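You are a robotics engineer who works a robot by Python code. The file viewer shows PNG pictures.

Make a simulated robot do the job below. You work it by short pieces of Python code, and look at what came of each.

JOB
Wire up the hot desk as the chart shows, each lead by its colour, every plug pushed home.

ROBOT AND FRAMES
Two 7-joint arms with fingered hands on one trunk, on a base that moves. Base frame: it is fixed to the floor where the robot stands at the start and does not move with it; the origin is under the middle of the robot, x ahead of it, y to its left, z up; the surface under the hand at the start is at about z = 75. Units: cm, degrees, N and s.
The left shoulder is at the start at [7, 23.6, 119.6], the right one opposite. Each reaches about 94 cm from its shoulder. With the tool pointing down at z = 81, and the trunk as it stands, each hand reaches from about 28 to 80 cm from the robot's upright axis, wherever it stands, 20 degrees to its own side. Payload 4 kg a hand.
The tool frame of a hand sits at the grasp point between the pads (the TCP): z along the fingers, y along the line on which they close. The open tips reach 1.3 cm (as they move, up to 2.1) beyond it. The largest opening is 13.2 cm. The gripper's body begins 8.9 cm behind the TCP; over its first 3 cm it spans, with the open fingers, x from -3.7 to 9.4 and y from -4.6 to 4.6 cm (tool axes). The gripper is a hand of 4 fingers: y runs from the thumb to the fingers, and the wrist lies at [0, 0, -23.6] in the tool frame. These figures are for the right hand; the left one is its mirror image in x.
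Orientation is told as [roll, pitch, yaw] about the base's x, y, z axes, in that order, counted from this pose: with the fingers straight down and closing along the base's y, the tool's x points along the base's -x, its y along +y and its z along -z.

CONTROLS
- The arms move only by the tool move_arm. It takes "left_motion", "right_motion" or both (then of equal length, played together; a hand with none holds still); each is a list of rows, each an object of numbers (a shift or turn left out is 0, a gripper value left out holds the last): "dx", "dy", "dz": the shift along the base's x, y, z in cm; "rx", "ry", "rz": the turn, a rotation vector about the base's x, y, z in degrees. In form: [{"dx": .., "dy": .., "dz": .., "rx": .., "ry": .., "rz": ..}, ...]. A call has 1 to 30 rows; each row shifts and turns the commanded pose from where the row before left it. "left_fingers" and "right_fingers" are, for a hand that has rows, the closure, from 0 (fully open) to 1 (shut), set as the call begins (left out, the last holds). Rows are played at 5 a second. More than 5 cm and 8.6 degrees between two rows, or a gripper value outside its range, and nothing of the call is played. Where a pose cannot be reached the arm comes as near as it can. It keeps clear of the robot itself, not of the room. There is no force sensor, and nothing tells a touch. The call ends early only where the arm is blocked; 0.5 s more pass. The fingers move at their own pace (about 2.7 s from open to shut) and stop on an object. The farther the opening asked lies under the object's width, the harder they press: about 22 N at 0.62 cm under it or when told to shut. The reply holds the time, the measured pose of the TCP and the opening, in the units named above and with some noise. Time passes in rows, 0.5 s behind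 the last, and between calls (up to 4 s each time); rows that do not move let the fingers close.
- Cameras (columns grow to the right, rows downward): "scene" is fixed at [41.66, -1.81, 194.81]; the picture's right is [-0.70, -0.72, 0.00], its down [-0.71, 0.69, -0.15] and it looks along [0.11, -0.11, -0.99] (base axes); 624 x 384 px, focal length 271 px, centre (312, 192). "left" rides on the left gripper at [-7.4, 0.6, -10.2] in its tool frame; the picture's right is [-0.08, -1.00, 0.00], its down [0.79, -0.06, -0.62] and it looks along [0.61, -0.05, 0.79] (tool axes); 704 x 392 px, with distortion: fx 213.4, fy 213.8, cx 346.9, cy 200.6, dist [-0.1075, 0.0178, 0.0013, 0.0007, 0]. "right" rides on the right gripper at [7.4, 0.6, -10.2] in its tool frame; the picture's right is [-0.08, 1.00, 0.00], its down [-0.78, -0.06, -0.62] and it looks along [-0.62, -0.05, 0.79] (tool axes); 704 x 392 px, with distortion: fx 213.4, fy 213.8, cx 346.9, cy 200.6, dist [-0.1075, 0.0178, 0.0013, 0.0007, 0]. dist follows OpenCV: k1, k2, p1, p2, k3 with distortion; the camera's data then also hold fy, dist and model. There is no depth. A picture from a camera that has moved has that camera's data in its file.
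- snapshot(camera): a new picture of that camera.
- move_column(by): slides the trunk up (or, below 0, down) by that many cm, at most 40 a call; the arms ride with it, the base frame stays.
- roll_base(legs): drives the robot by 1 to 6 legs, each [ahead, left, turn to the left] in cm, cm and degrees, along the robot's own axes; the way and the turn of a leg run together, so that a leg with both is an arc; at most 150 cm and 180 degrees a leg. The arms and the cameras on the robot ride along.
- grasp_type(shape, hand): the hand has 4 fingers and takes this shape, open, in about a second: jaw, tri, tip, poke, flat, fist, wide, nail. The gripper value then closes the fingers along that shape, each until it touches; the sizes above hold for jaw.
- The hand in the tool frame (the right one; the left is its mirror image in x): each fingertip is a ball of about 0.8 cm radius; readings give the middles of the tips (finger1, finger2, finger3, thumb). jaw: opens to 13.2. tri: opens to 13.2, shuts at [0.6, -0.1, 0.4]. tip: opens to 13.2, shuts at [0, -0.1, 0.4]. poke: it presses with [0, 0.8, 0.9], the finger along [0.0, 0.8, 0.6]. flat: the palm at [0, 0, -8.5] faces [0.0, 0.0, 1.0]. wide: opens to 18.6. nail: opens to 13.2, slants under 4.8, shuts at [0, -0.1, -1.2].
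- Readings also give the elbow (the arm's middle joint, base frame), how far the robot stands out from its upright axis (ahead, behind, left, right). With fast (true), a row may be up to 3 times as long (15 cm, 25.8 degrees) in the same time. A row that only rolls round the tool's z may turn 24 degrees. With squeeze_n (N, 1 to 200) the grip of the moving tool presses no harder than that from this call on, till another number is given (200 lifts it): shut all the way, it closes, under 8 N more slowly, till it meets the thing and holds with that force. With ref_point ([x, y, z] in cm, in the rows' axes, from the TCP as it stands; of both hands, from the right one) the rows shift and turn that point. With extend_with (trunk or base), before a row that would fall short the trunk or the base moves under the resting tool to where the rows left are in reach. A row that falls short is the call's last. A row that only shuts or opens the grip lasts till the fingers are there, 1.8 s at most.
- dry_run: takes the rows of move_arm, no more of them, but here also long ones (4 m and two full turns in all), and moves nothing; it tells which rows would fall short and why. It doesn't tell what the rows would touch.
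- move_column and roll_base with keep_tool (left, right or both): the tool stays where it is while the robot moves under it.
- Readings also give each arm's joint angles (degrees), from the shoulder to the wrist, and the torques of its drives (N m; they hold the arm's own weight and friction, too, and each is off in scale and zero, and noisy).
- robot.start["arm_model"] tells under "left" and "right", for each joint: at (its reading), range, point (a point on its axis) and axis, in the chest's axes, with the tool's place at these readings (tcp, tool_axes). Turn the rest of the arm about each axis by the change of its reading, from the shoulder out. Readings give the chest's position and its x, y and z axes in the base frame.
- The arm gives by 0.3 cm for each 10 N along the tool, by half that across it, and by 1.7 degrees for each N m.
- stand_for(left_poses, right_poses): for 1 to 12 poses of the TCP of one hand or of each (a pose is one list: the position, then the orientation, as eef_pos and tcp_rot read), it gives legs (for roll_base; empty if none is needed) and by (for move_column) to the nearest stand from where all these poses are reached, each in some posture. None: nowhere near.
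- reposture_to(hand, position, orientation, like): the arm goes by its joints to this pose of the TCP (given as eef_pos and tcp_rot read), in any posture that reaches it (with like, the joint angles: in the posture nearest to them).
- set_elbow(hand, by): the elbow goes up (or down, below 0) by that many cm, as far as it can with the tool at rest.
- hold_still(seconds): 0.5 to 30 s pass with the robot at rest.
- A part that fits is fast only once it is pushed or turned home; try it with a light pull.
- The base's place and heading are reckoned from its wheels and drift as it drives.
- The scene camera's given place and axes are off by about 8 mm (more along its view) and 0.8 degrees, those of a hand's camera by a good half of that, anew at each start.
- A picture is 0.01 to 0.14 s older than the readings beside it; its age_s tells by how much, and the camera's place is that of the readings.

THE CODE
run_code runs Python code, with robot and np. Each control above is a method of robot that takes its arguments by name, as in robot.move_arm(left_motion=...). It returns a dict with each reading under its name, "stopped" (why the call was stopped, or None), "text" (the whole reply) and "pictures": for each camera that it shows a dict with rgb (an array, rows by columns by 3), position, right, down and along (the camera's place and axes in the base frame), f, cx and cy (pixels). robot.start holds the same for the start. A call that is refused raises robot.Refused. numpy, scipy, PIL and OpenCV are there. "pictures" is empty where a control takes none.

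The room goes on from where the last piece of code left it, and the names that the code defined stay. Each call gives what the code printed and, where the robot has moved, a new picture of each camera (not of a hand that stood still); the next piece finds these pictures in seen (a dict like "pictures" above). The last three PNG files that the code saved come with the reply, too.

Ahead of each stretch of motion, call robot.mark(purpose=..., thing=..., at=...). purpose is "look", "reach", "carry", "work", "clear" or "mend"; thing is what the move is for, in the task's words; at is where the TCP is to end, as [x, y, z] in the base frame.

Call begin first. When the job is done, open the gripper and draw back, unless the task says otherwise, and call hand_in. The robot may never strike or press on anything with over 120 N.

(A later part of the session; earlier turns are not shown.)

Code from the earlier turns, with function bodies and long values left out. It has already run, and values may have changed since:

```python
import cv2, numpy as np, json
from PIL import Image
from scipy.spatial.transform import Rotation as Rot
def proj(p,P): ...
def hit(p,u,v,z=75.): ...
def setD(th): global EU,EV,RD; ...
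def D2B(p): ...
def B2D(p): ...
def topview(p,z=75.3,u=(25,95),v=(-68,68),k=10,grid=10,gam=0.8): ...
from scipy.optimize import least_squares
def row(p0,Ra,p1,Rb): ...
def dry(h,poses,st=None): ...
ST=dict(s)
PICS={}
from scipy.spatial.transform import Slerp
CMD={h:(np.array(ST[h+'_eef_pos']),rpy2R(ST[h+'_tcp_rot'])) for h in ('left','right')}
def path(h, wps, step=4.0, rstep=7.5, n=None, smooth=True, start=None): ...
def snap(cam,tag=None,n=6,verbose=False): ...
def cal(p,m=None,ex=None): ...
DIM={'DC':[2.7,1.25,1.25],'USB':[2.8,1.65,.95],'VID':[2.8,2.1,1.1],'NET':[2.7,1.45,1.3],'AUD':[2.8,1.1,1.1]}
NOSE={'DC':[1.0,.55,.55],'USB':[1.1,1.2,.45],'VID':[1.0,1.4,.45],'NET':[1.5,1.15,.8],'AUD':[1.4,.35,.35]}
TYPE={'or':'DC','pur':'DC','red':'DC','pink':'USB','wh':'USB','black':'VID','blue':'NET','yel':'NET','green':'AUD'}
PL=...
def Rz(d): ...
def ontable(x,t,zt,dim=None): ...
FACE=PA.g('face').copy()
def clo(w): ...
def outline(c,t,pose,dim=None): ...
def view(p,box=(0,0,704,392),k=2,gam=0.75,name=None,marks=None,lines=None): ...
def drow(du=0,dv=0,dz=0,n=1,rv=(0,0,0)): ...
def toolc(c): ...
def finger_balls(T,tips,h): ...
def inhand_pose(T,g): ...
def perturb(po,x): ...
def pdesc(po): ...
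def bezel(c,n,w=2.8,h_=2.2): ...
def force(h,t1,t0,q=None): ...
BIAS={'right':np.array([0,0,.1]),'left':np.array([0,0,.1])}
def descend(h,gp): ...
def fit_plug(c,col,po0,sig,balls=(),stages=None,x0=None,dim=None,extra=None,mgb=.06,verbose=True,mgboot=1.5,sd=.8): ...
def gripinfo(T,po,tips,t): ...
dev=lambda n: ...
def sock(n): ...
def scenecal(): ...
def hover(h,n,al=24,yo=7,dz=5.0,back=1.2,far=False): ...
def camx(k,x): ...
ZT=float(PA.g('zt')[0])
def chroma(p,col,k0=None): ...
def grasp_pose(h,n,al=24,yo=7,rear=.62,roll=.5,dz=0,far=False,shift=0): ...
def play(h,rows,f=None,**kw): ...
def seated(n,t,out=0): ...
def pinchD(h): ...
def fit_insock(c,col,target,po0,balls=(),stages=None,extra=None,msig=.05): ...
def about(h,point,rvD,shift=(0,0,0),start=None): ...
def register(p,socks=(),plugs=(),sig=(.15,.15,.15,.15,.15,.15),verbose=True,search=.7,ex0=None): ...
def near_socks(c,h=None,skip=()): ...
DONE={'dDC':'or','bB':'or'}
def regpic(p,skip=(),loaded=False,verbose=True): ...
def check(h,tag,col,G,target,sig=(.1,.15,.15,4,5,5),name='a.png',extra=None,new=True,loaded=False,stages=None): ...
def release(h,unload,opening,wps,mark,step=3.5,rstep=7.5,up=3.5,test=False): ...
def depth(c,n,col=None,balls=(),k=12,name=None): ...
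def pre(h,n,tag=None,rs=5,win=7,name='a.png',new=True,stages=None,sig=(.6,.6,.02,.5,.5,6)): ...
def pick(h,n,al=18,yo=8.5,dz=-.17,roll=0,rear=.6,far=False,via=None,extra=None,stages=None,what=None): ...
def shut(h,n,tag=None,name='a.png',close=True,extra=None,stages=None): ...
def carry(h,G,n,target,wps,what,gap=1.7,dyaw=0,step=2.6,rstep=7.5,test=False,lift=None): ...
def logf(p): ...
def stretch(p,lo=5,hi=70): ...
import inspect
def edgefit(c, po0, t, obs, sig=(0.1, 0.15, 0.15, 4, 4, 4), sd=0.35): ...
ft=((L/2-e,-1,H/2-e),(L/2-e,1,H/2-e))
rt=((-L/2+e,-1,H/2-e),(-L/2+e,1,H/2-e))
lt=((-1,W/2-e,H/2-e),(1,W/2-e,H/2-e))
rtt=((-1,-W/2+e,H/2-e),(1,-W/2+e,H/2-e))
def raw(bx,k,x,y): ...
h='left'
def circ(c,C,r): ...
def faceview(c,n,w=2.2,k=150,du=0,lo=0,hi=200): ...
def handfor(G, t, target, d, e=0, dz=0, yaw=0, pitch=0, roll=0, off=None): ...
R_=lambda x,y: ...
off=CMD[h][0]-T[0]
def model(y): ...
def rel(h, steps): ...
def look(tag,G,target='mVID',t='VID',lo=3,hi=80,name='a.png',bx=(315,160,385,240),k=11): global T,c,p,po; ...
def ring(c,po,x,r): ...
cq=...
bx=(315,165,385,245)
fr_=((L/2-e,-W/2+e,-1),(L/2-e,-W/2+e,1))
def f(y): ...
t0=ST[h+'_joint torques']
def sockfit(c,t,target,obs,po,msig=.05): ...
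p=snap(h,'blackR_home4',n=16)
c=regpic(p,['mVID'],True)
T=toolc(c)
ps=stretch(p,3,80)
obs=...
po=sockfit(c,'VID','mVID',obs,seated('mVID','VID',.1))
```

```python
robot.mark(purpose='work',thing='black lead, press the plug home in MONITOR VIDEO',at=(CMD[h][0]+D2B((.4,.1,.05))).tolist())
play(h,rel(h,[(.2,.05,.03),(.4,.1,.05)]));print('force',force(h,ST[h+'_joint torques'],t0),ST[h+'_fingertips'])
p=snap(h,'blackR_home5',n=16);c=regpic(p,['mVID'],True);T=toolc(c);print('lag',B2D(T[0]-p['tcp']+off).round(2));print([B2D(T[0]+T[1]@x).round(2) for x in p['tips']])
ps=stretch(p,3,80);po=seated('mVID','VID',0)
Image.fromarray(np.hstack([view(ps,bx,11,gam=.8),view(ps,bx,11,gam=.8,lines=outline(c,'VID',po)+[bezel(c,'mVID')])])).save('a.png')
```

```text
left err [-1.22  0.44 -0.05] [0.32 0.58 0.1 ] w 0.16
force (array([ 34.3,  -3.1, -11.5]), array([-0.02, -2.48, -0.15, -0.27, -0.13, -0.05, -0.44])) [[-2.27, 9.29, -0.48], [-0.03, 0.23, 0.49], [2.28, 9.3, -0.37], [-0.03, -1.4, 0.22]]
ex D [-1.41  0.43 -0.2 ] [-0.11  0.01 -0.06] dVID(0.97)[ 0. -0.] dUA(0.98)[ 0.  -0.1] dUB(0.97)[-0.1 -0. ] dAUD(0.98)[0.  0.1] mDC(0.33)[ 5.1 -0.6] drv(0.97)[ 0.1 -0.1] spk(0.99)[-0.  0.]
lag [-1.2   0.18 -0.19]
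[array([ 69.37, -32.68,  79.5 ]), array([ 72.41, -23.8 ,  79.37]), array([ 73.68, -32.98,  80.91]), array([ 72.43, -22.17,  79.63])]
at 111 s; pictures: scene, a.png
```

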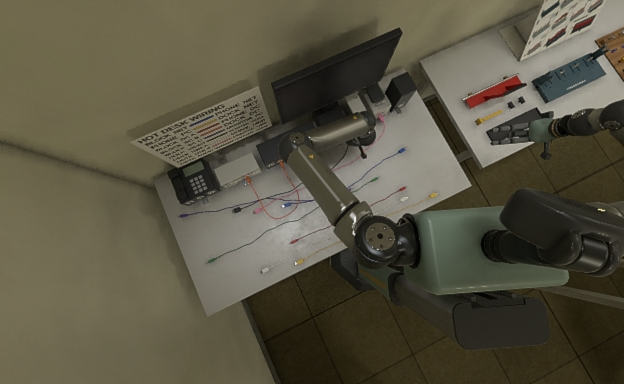

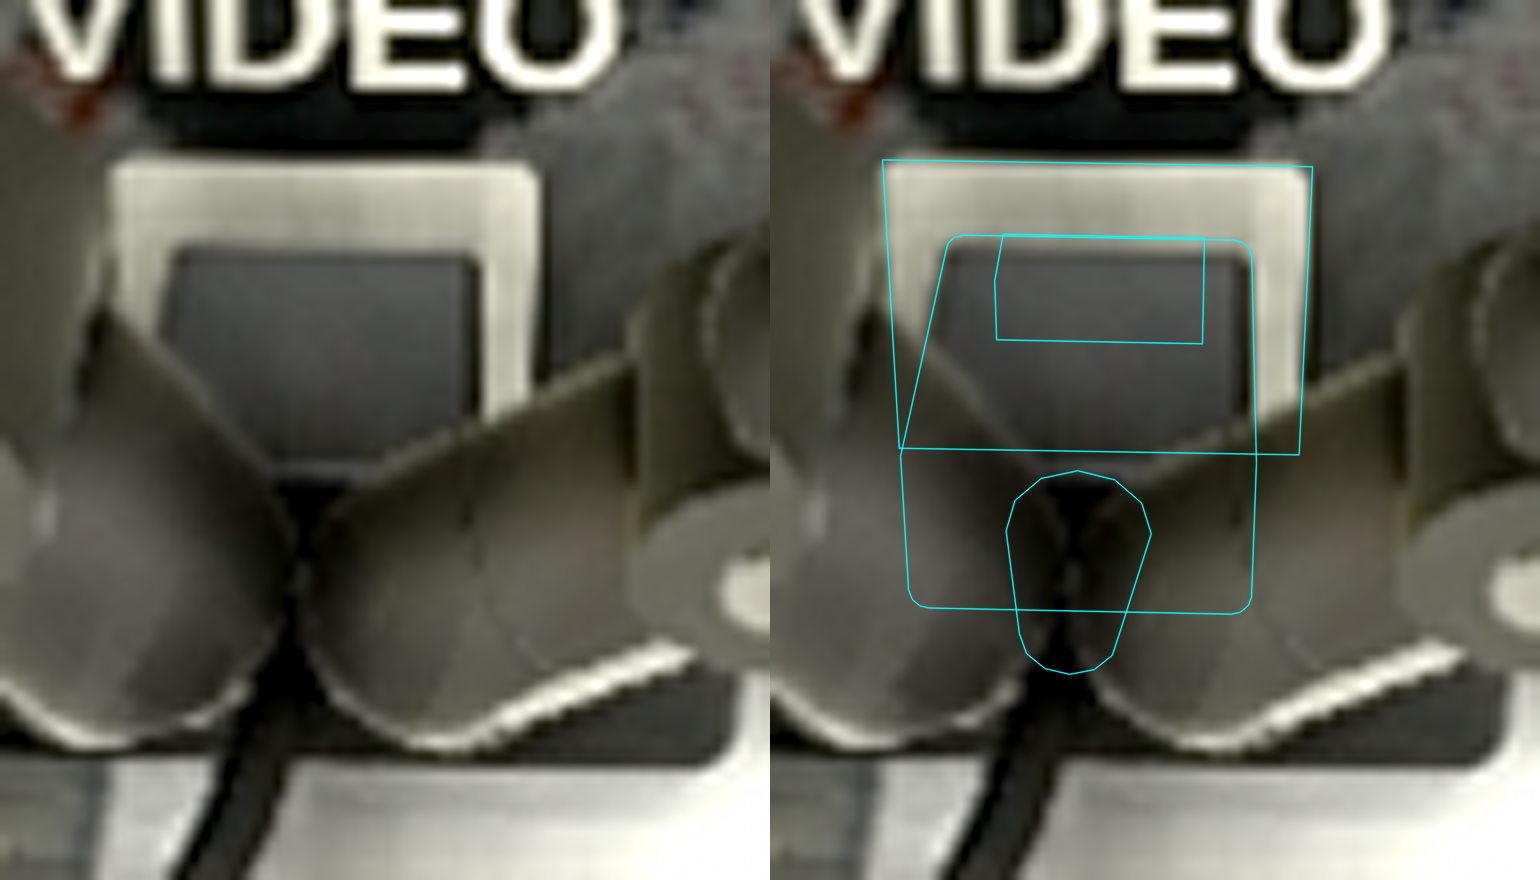

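```python
DONE['mVID']='black'
ps_=snap('scene','sc5',n=12)
Image.fromarray(topview(cal(ps_),z=75.4,u=(27,80),v=(-62,66),k=12,grid=5)).save('a.png')
cq=regpic(PICS['blackR_pre'],verbose=False);Image.fromarray(topview(cq,z=75.4,u=(42,72),v=(-35,5),k=30,grid=2)).save('b.png')
print(PL)
```

```text
Traceback (most recent call last):
  File "code116", line 3, in <module>
    Image.fromarray(topview(cal(ps_),z=75.4,u=(27,80),v=(-62,66),k=12,grid=5)).save('a.png')
                            ~~~^^^^^
  File "code22", line 6, in cal
    m=MOUNT[p['cam']] if m is None else m
      ~~~~~^^^^^^^^^^
KeyError: 'scene'
at 111 s; pictures: none, as the robot has not moved
```

```python
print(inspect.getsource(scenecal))
try: cs=scenecal(ps_)
except Exception as e_: print(e_)
Image.fromarray(topview(cs,z=75.4,u=(27,80),v=(-62,66),k=12,grid=5)).save('a.png')
cq=regpic(PICS['blackR_pre'],verbose=False);Image.fromarray(topview(cq,z=75.4,u=(42,72),v=(-35,5),k=30,grid=2)).save('b.png')
print({k:np.round(v,1).tolist() for k,v in PL.items()})
```

```text
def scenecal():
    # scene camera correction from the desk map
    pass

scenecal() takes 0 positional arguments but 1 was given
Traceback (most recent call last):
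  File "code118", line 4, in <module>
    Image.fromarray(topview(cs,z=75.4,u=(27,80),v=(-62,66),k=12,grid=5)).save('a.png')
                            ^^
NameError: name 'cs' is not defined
at 111 s; pictures: none, as the robot has not moved
```

```python
im=topview(ps_,z=75.4,u=(27,80),v=(-62,66),k=12,grid=5)
for n in['prn','dDC','bB']:
    X=B2D(hit(ps_,*proj(ps_,seated(n,'DC')[0]),75.4));cv2.circle(im,(int((66-X[1])*12),int((80-X[0])*12)),6,(0,255,0),1)
Image.fromarray(im).save('a.png')
cq=regpic(PICS['blackR_pre'],verbose=False);Image.fromarray(topview(cq,z=75.4,u=(42,72),v=(-35,5),k=30,grid=2)).save('b.png')
print({k:np.round(v,1).tolist() for k,v in PL.items()})
```

```text
{'orL': [62.6, -5.9, 89.5], 'orR': [61.0, -38.6, -87.8], 'purR': [53.4, -14.2, -103.6], 'purL': [73.4, 56.7, 86.1], 'blackR': [66.8, -14.9, -89.0], 'blackL': [66.0, 49.5, 86.7], 'pinkR': [67.6, -40.7, -84.4], 'pinkL': [60.2, 33.2, 95.6], 'blueL': [57.6, 13.8, 83.4], 'blueR': [57.2, -44.5, -84.5], 'greenR': [50.8, -26.9, -89.5], 'greenL': [50.1, 53.3, 91.2], 'redL': [41.8, 18.2, 90.2], 'redR': [41.4, -36.3, -89.4], 'yelL': [32.0, 19.1, 90.0], 'yelR': [32.1, -47.7, -90.0], 'whL': [35.4, 34.2, 90.0], 'whR': [36.5, -34.7, -90.0]}
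at 111 s; pictures: a.png, b.png
```

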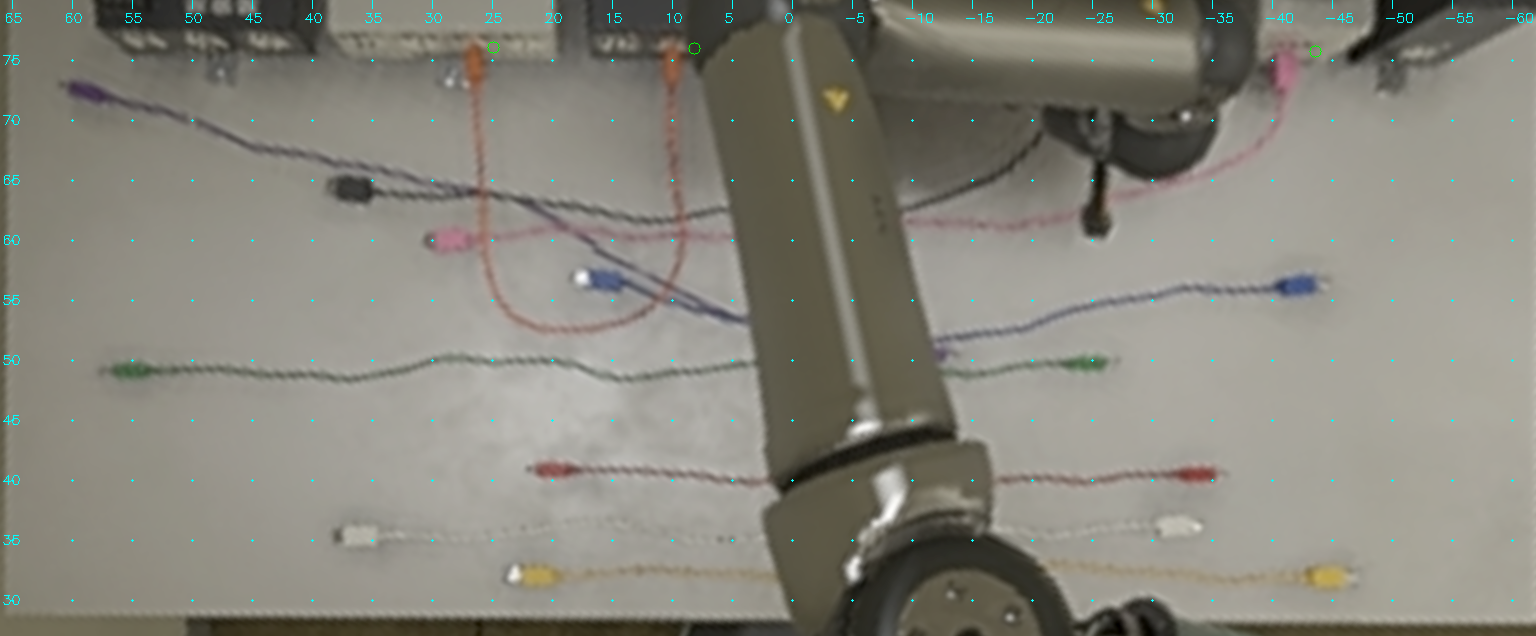

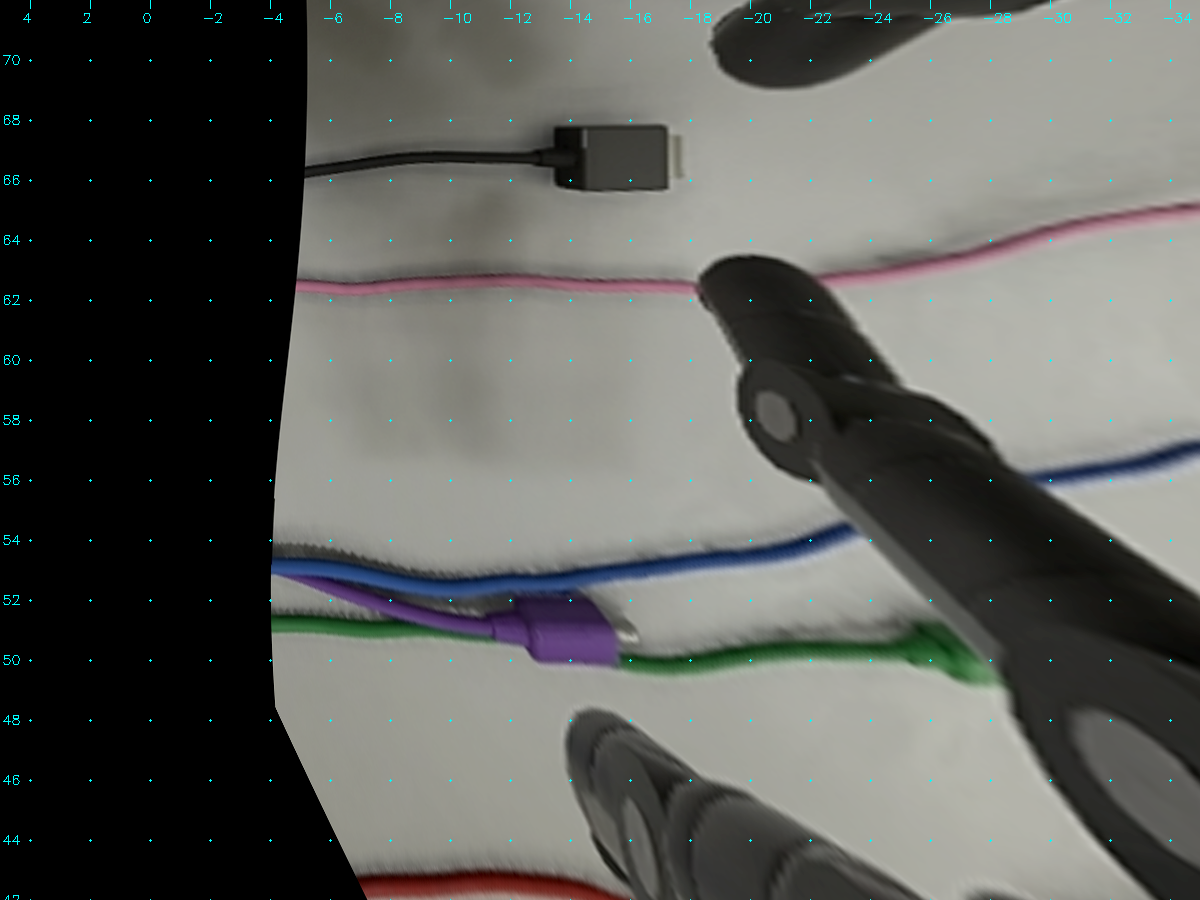

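```python
PL['purR']=[51.6,-13.6,-100];PL['blackL']=[65.2,34.7,88];PL['pinkL']=[60.9,26.7,90];PL['purL']=[73.2,56.7,78]
hv=hover(h,'purR',al=18,yo=8.5,dz=4.5,back=-3.0)
mid=(0.5*(hv[0]+CMD[h][0])+[0,0,3],Slerp([0,1],Rot.from_matrix([CMD[h][1],hv[1]]))(.5).as_matrix())
release(h,1.15,1.4,[mid,hv],None,test=True)
release(h,1.15,1.4,[mid,hv],dict(purpose='reach',thing='purple lead, plug for MONITOR DC',at=hv[0].tolist()))
c=pre(h,'purR',rs=10,win=8)
```

```text
every row is in reach
left fingertips at the last pose, as now bent (base frame): [[38.8, -24.2, 81.0], [44.5, -31.6, 80.4], [36.2, -27.8, 82.4], [45.9, -32.5, 80.5]]
left err [-0.17  0.2  -0.09] [ 0.18 -0.11  0.27] w 0.15
left err [0.08 0.19 0.17] [-0.28  0.16  0.07] w 1.58
left D [ 51.34 -15.59  80.93] rpy [2.7, 18.3, 54.2] w 1.58 q [71.6, 64.7, -113.2, 131.5, -46.5, -20.5, -32.7] el [ 59.  19. 122.]
ex D [-0.09  0.07  0.02] [ 0.08  0.02 -0.05] drv(0.98)[-0.   0.1] spk(0.94)[-0.  -0.2]
bias [ 0.05 -0.01  0.13]
plug x [ 0.01 -0.02 -0.    0.02  0.03 -4.    0.01] +- [0.02 0.01 0.02 0.49 0.5  0.58 0.12] n 84 res 0.21
purR [  51.28  -13.47 -104.  ]
at 116 s; pictures: scene, left, a.png
```

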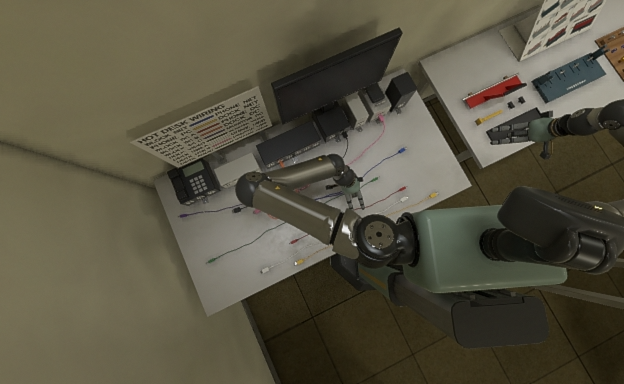

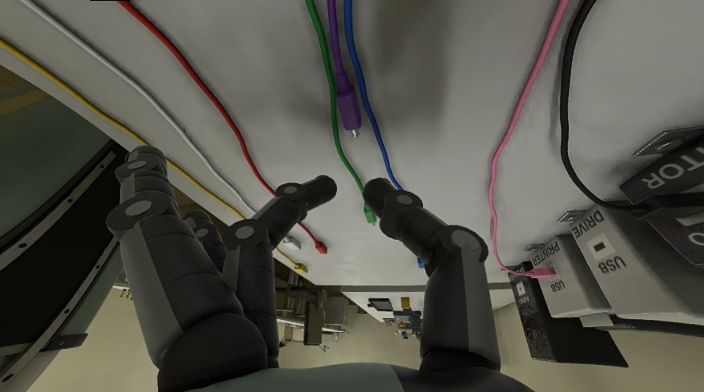

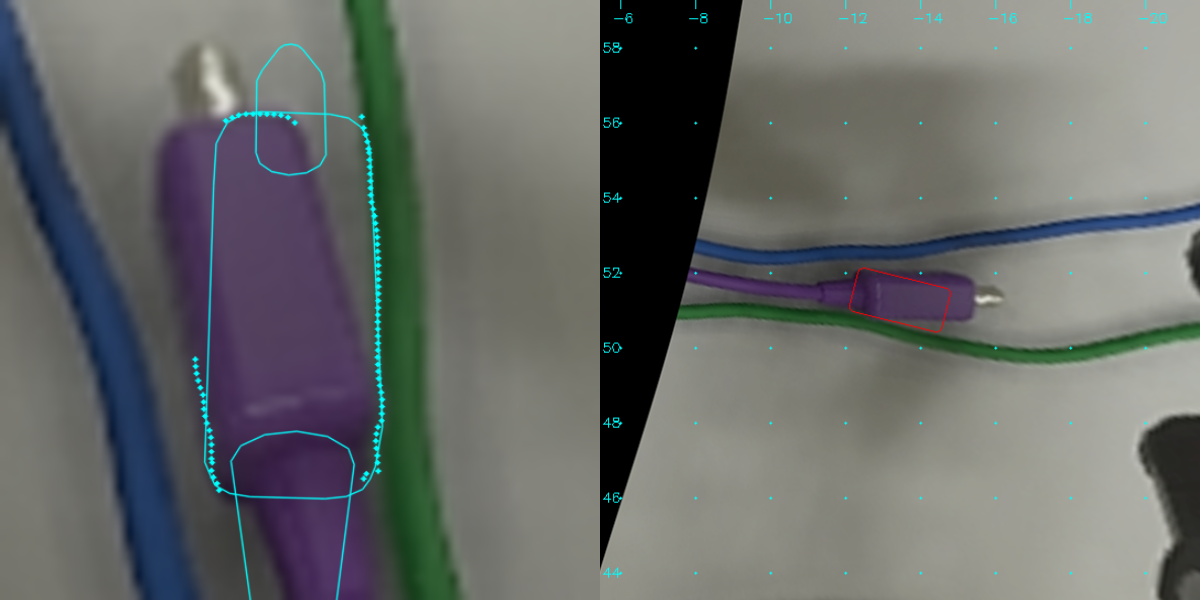

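```python
PL['purR']=[51.42,-13.5,-93]
q=PICS['purR_pre'];cq=cal(q);A=chroma(cq,'pur')
c=pre(h,'purR',rs=1,win=8,new=False,sig=(.3,.3,.03,8,.5,4),stages=[(A,r_,-1,2) for r_ in(2,1.5,1.2)])
c=regpic(q);u=proj(c,seated('mVID','VID')[0]);print(u)
view(stretch(q,0,110),(600,165,704,240),12,gam=.7,name='b.png',lines=outline(c,'VID',seated('mVID','VID')));
```

```text
ex D [-0.05  0.04  0.02] [ 0.07  0.02 -0.04] drv(0.98)[-0.   0.1] spk(0.94)[-0.  -0.2]
bias [0.03 0.01 0.14]
plug x [ 0.01  0.01 -0.   -2.82  0.03  1.9   0.32] +- [0.03 0.01 0.03 2.59 0.5  0.49 0.12] n 121 res 0.16
purR [ 51.44 -13.48 -91.1 ]
ex D [-0.03  0.02  0.02] [ 0.07  0.02 -0.04] drv(0.98)[-0.   0.1] spk(0.94)[-0.  -0.2]
[666.74533122 206.41882913]
at 116 s; pictures: a.png, b.png
```

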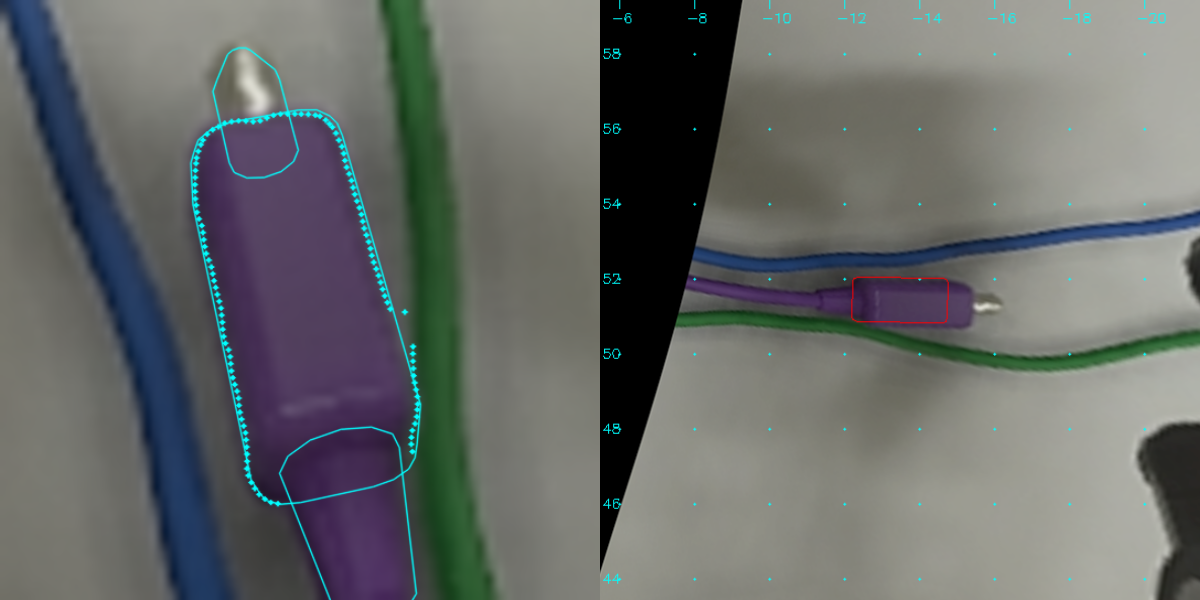

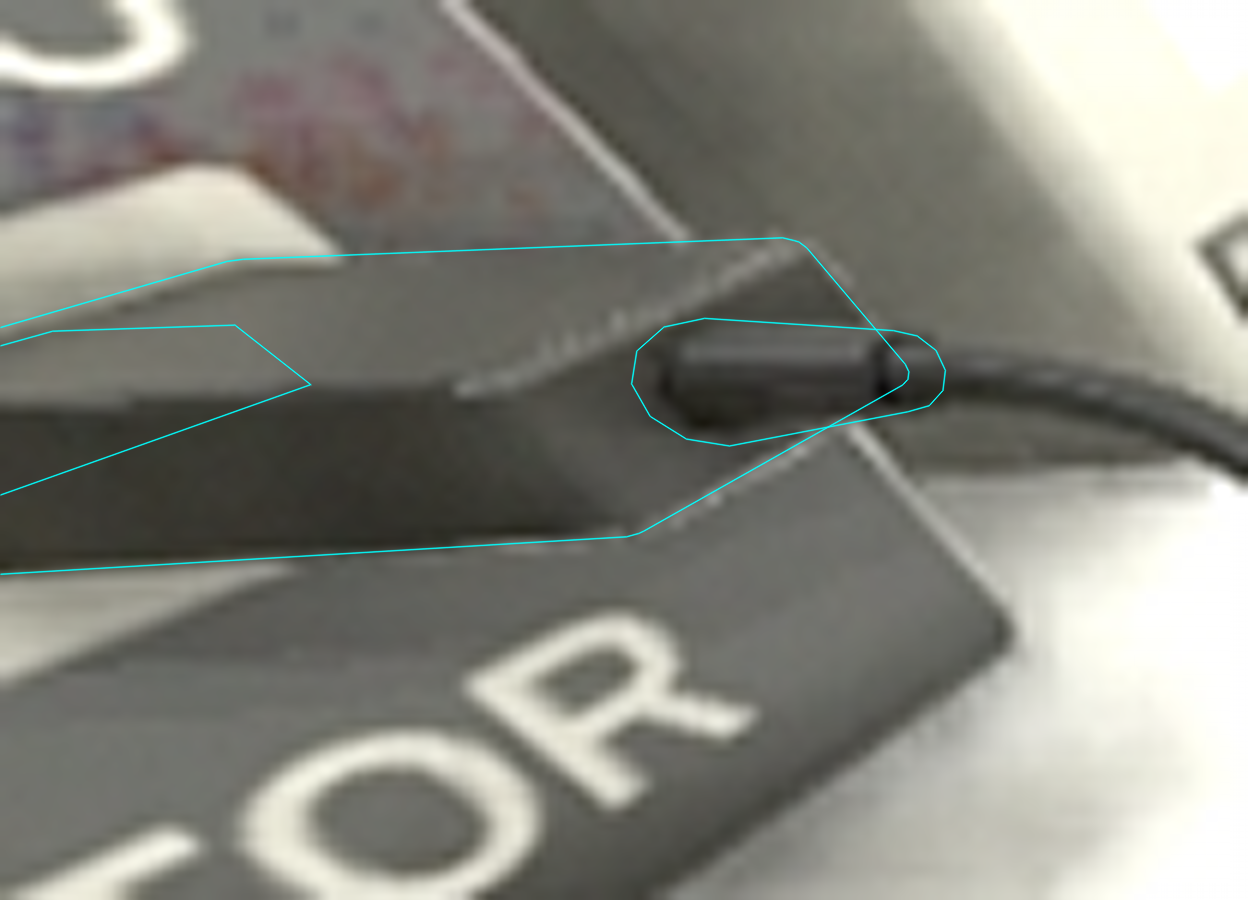

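```python
gp=grasp_pose(h,'purR',al=18,yo=8.5,rear=.6,roll=0,dz=.02);land=(gp[0]+D2B((-.08,-4.35,0)),gp[1])
print(dry(h,[land,gp],ST)['text'][:60]);t0=ST[h+'_joint torques']
robot.mark(purpose='reach',thing='purple lead, plug for MONITOR DC',at=gp[0].tolist())
play(h,descend(h,land),clo(.1));print(ST[h+'_fingertips'],force(h,ST[h+'_joint torques'],t0)[0])
a=(land[0]+D2B((0,.3,0)),land[1])
play(h,drow(n=2)+[row(*land,*a)]+path(h,[gp],step=1.1,start=a),clo(2.1));print(ST[h+'_fingertips'],force(h,ST[h+'_joint torques'],t0)[0])
p=snap(h,'purR_low');c=regpic(p);T=toolc(c);A=chroma(c,'pur')
po,m=fit_plug(c,'pur',ontable(PL['purR'],'DC',ZT),[.2,.2,.03,4,1,5],finger_balls(T,p['tips'],h));print(pdesc(po));gripinfo(T,po,[p['tips'][1],p['tips'][3]],'DC')
view(p,(290,120,410,240),8,gam=.6,lines=outline(c,'DC',po),name='a.png');
```

```text
every row is in reach
left fingertips at the last pose, as n
left err [0.1  0.27 0.17] [-0.11 -0.08  0.13] w 0.02
[[-2.22, 10.11, -1.1], [0.06, 0.54, 0.42], [2.31, 10.03, -1.0], [0.01, -0.8, 0.29]] [-0.4 -0.3 -1.2]
left err [0.03 0.19 0.27] [-0.34 -0.23 -0.11] w 2.2
[[-2.32, 10.14, -1.09], [0.01, 1.95, 0.43], [2.29, 10.36, -1.18], [0.09, -2.06, 0.48]] [-0.8  1.9 -5.1]
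ex D [0.06 0.04 0.13] [-0.01 -0.01  0.01] drv(0.98)[0. 0.] spk(0.27)[-1.  -1.4]
plug x [ 0.01 -0.06 -0.01  0.39  0.2  -4.08  0.38] +- [0.05 0.01 0.03 1.97 0.78 0.44 0.09] n 108 res 0.07
(array([ 51.38, -13.49,  75.7 ]), 'yaw -95.2 down 0.2 roll 0.4')
tips in plug frame (from front) [array([-2.17, -1.87,  0.46]), array([-1.76,  2.12,  0.44])]
at 120 s; pictures: scene, left, a.png
```

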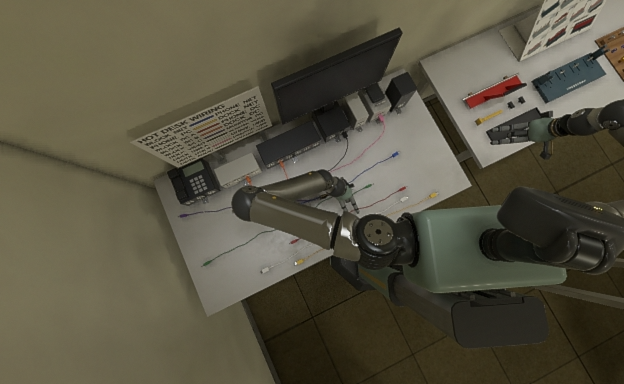

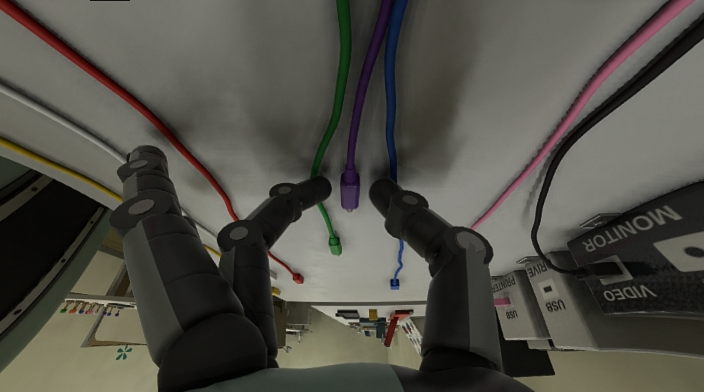

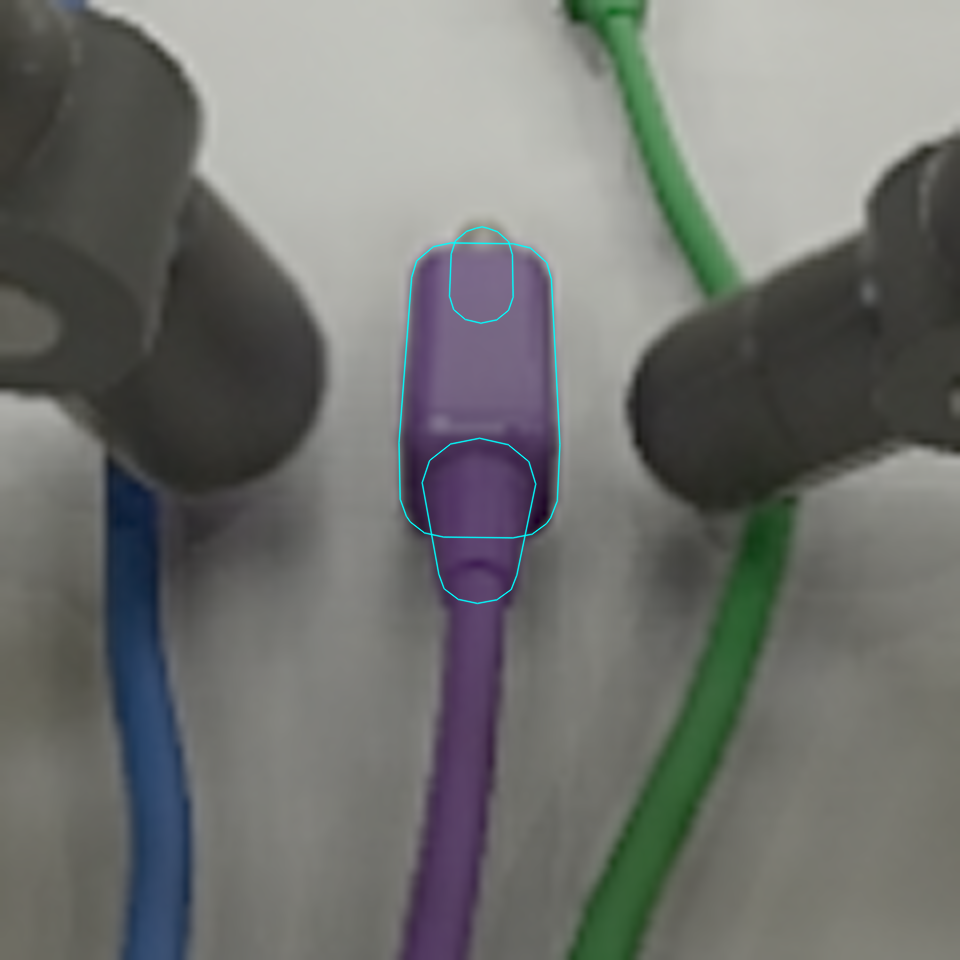

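```python
PL['purR']=[51.38,-13.49,-95.2]
gp=grasp_pose(h,'purR',al=18,yo=8.5,rear=.6,roll=0,dz=-.02);print(B2D(gp[0]-CMD[h][0]).round(2))
robot.mark(purpose='reach',thing='purple lead, plug for MONITOR DC',at=gp[0].tolist())
play(h,path(h,[gp],n=2)+drow(n=1),1.0);print(ST[h+'_fingertips'],force(h,ST[h+'_joint torques'],t0)[0])
play(h,drow(n=1));print(ST[h+'_fingertips'])
PICS['purR_shut']=snap(h);G0=shut(h,'purR',close=False)
```

```text
[-0.   -0.02 -0.04]
left err [0.03 0.19 0.36] [-0.43 -0.09  0.26] w 0.56
[[-2.32, 10.14, -1.09], [0.02, 1.13, 0.61], [2.37, 10.24, -1.2], [0.04, -1.31, 0.42]] [-0.8 -0.6 -8.3]
left err [0.09 0.16 0.25] [-0.46  0.21  0.27] w 0.67
[[-2.24, 8.9, -0.18], [-0.06, 1.1, 0.49], [2.25, 8.77, -0.11], [-0.03, -1.28, 0.34]]
ex D [-0.02  0.06  0.15] [-0.    0.   -0.02] drv(0.98)[-0.  0.] spk(0.90)[ 0.1 -0.2]
lag [-0.02  0.06  0.15]
plug x [-0.   -0.18 -0.02  2.37 -0.85 -3.71  0.19] +- [0.06 0.01 0.05 2.73 1.66 0.72 0.16] n 55 res 0.06
(array([ 51.17, -13.47,  75.69]), 'yaw -98.9 down -0.8 roll 2.4') half height 0.6
tips in plug frame (from front) [array([-2.14, -0.94,  0.42]), array([-1.97,  1.44,  0.47]), array([-0.44, -7.67,  1.49]), array([-4.81, -7.39,  0.09])]
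at 122 s; pictures: scene, left, a.png
```

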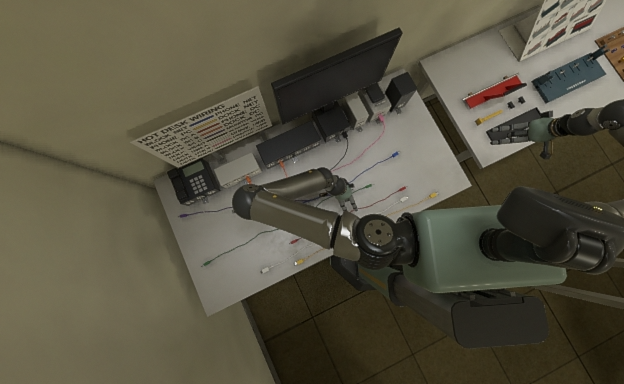

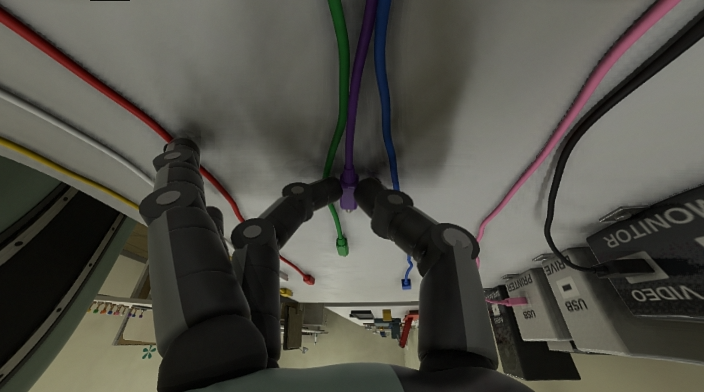

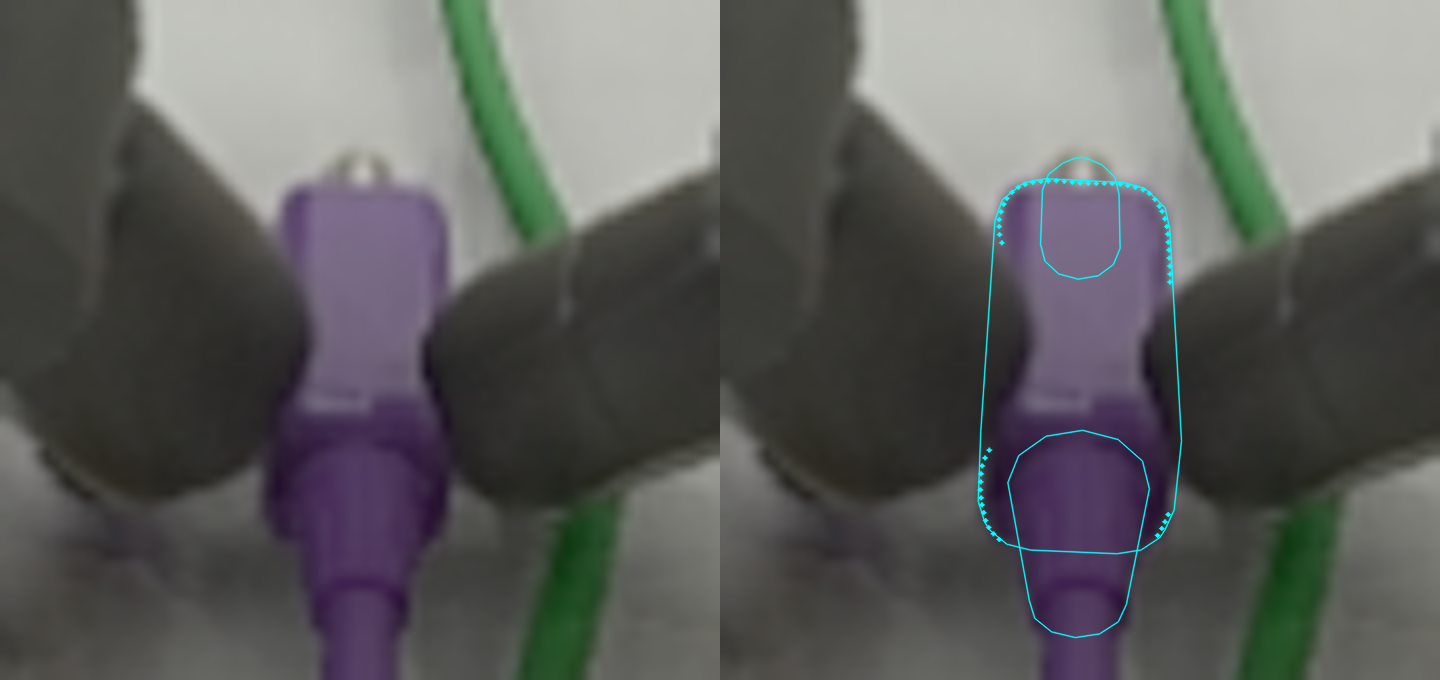

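```python
def pw(G,u,v,z,psi,h='left'):
    Rp=RD@Rz(psi);R=Rp@G[1].T;return D2B((u,v,z))-R@G[0]-BIAS[h],R
wps=[pw(G0,53.5,-14.5,80,-88),pw(G0,62,-17,81,-35)]
carry(h,G0,'purR','mDC',wps,'purple lead, plug to MONITOR DC',gap=1.2,dyaw=-2,test=True)
carry(h,G0,'purR','mDC',wps,'purple lead, plug to MONITOR DC',gap=1.2,dyaw=-2)
K=check(h,'purR_ins','pur',G0,'mDC')
```

```text
every row is in reach
left fingertips at the last pose, as now bent (base frame): [[60.1, -46.9, 79.7], [65.5, -40.9, 79.4], [64.1, -48.6, 81.0], [66.5, -38.8, 79.5]]
16 rows
left err [ 0.18  0.29 -0.07] [ 0.14 -0.34  0.02] w 0.55
left D [ 71.75 -16.99  79.94] rpy [2.4, 18.1, 155.7] w 0.55 q [71.4, 51.5, -103.4, 111.8, -57.9, -37.3, 68.1] el [ 63.  12. 121.]
[[-2.28, 7.84, 0.34], [0.01, 1.23, 0.55], [2.32, 7.7, 0.38], [-0.06, -1.13, 0.45]]
ex D [ 0.02  0.26 -0.16] [-0.09  0.02  0.03] dVID(0.97)[-0.1 -0.1] dUA(0.97)[ 0.1 -0. ] dUB(0.98)[0.1 0. ] dAUD(0.56)[ 0.1 -0.6] mDC(0.97)[0.  0.1] drv(0.30)[1.5 3.7]
lag [ 0.02  0.25 -0.17]
plug x [-0.   -0.05 -0.04  1.17 -1.47 -4.08  0.1 ] +- [0.09 0.01 0.07 2.84 1.84 0.77 0.15] n 58 res 0.06
(array([ 72.49, -17.31,  79.08]), 'yaw -6.5 down -1.6 roll 1.3') front-sock [-2.19  0.16 -0.17] tip-sock [-1.19  0.04 -0.14]
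idle tip [ 73.01 -24.94  80.66] clear when home -0.0
tips in plug frame (from front) [array([-1.98, -1.07,  0.47]), array([-2.06,  1.29,  0.4 ])]
at 128 s; pictures: scene, left, a.png
```

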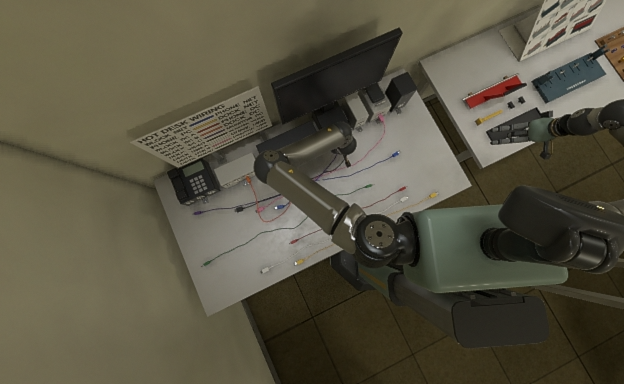

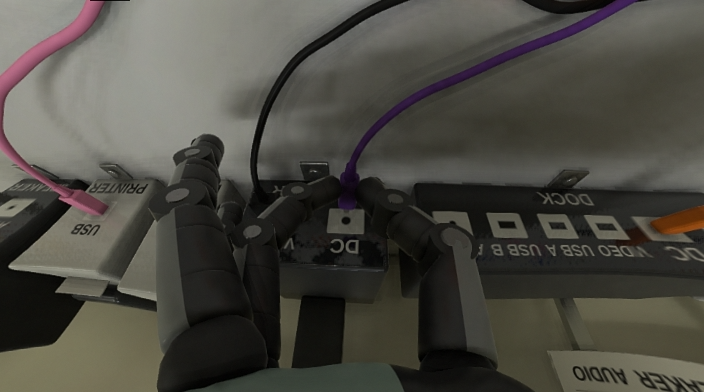

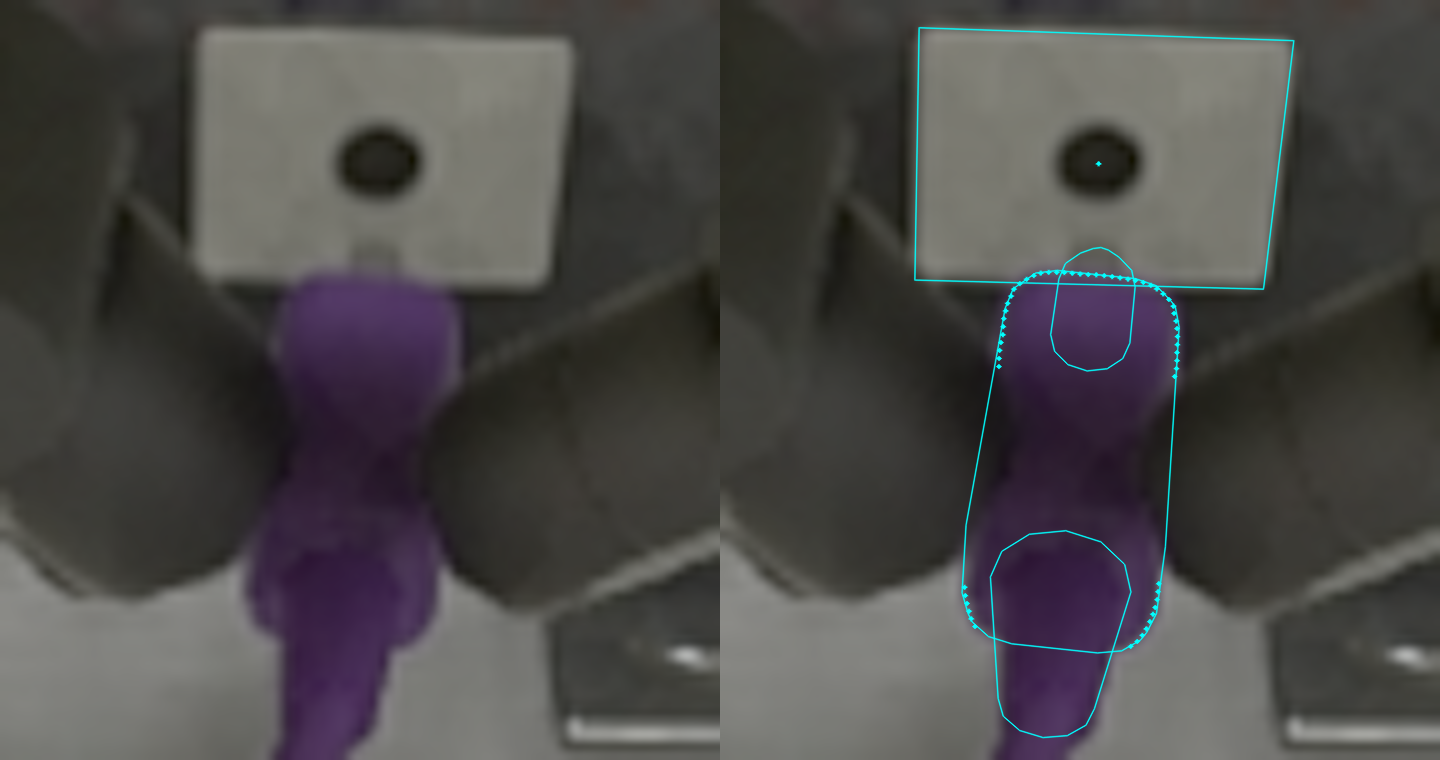

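```python
def insert2(h,K,t,target,over=.55,dyaw=0,dpitch=0,droll=0,upto=None,xl=.3,e0=0,z0=0,start=None):
    # the hand keeps its heading; the plug comes onto the axis by turning in the pinch as it goes in
    L=DIM[t][0];ln=NOSE[t][0];S_=D2B(sock(target));RS=RD@Rz(FACE[1]);ax=RS[:,0];po=K['po'];T=K['T'];p0,Rc=CMD[h];off=K.get('off',p0-T[0])
    tips=K['p']['tips'];gpt=T[0]+T[1]@((tips[1]+tips[3])/2);gl=(gpt-po[0])@po[1];gt=T[1].T@(gpt-T[0])
    d0=(po[0]+po[1][:,0]*(L/2+ln)-S_)@ax
    def pose(d,fr):
        Rr=Rot.from_rotvec(D2B((droll*fr,dpitch*fr,dyaw*fr)),degrees=True).as_matrix();Rp=Rr@po[1]
        s=np.clip((d-.25)/(ln-.15),0,1);a=Rp[:,0];a=a+(ax-a)*s*(1+xl);a/=np.linalg.norm(a)
        rv=np.cross(Rp[:,0],a);Rp=Rot.from_rotvec(rv).as_matrix()@Rp
        back=np.clip(d,0,ln)*.6;Pp=S_+ax*(d-back)+RS@[0,e0,z0]-Rp[:,0]*(L/2+ln-back)
        return Pp+Rp@gl-Rr@T[1]@gt+off,Rr@Rc
    end=ln+over if upto is None else upto
    if start is None:
        ds=([(d0+(-.4-d0)*.55,.7)] if d0<-1.4 else [])+([(-.4,1)] if d0<-.55 else []);a=max(-.4,d0)
    else: ds=[];a=start
    n=max(1,int(np.ceil((end-a)/.3-.1)));ds+=[(a+(end-a)*(i+1)/n,1) for i in range(n)]
    P=[(p0,Rc)]+[pose(d,fr) for d,fr in ds];K['off']=off
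    return [row(*a,*b) for a,b in zip(P[:-1],P[1:])],P[-1]
rows,endp=insert2(h,K,'DC','mDC',over=.55,dpitch=1);print([B2D([r['dx'],r['dy'],r['dz']]).round(2) for r in rows])
t0=ST[h+'_joint torques']
robot.mark(purpose='work',thing='purple lead, plug into MONITOR DC',at=endp[0].tolist())
play(h,rows);print(len(rows),'force',force(h,ST[h+'_joint torques'],t0)[0],ST[h+'_fingertips'])
def homecheck(tag,col,target,K,name='a.png',po0=None,stages=None,lo=0,hi=140):
    global p,c,T,po,bx,ps
    p=snap(h,tag,n=10);c=regpic(p,[target],True);T=toolc(c);t=TYPE[col];print('lag',B2D(T[0]-p['tcp']+K['off']).round(2))
    g=inhand_pose(T,K['G']);print('if no slip: front',(B2D(g[0]+g[1][:,0]*DIM[t][0]/2)-sock(target)).round(2))
    po,m=fit_insock(c,col,target,po0 or seated(target,t,.1),finger_balls(T,p['tips'],h),stages=stages);gripinfo(T,po,[p['tips'][i] for i in(1,3,2,0)],t)
    u=proj(c,po[0]);bx=(round(u[0])-32,round(u[1])-32,round(u[0])+32,round(u[1])+38);ps=stretch(p,lo,hi)
    Image.fromarray(np.hstack([view(ps,bx,11,gam=.8),view(ps,bx,11,gam=.8,lines=outline(c,t,seated(target,t))+[bezel(c,target)],marks=m)])).save(name)
homecheck('purR_home','pur','mDC',K)
```

```text
[array([ 0.81, -0.04,  0.19]), array([ 0.28, -0.  ,  0.  ]), array([ 0.28, -0.01,  0.  ]), array([ 0.27, -0.1 ,  0.01]), array([ 0.27, -0.13,  0.01]), array([ 0.27, -0.12,  0.01]), array([ 0.28, -0.04,  0.  ]), array([ 0.28, -0.  ,  0.  ])]
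left err [-0.72  0.3  -0.01] [0.33 0.45 0.11] w 0.57
8 force [18.  -0.9 -6.2] [[-2.28, 7.84, 0.34], [-0.03, 1.08, 0.51], [2.32, 7.7, 0.38], [0.05, -0.84, 0.16]]
ex D [-0.78  0.31 -0.11] [-0.02  0.    0.02] dVID(0.97)[-0.  -0.1] dUA(0.96)[0.1 0.1] dUB(0.98)[-0.  0.] dAUD(0.98)[-0.  0.] drv(0.30)[-2.  -4.1]
lag [-0.8   0.05  0.06]
if no slip: front [-0.28 -0.23  0.07]
mDC (array([ 74.17, -17.54,  79.46]), 'yaw 0.2 down 5.5 roll 4.0') front-sock [-0.5   0.06  0.05] +- 0.13 bias -0.02 n 42 res 0.25
tips in plug frame (from front) [array([-1.93, -0.97,  0.37]), array([-1.75,  0.97,  0.54]), array([-0.62, -7.67,  2.02]), array([-4.89, -7.45,  0.33])]
at 130 s; pictures: scene, left, a.png
```

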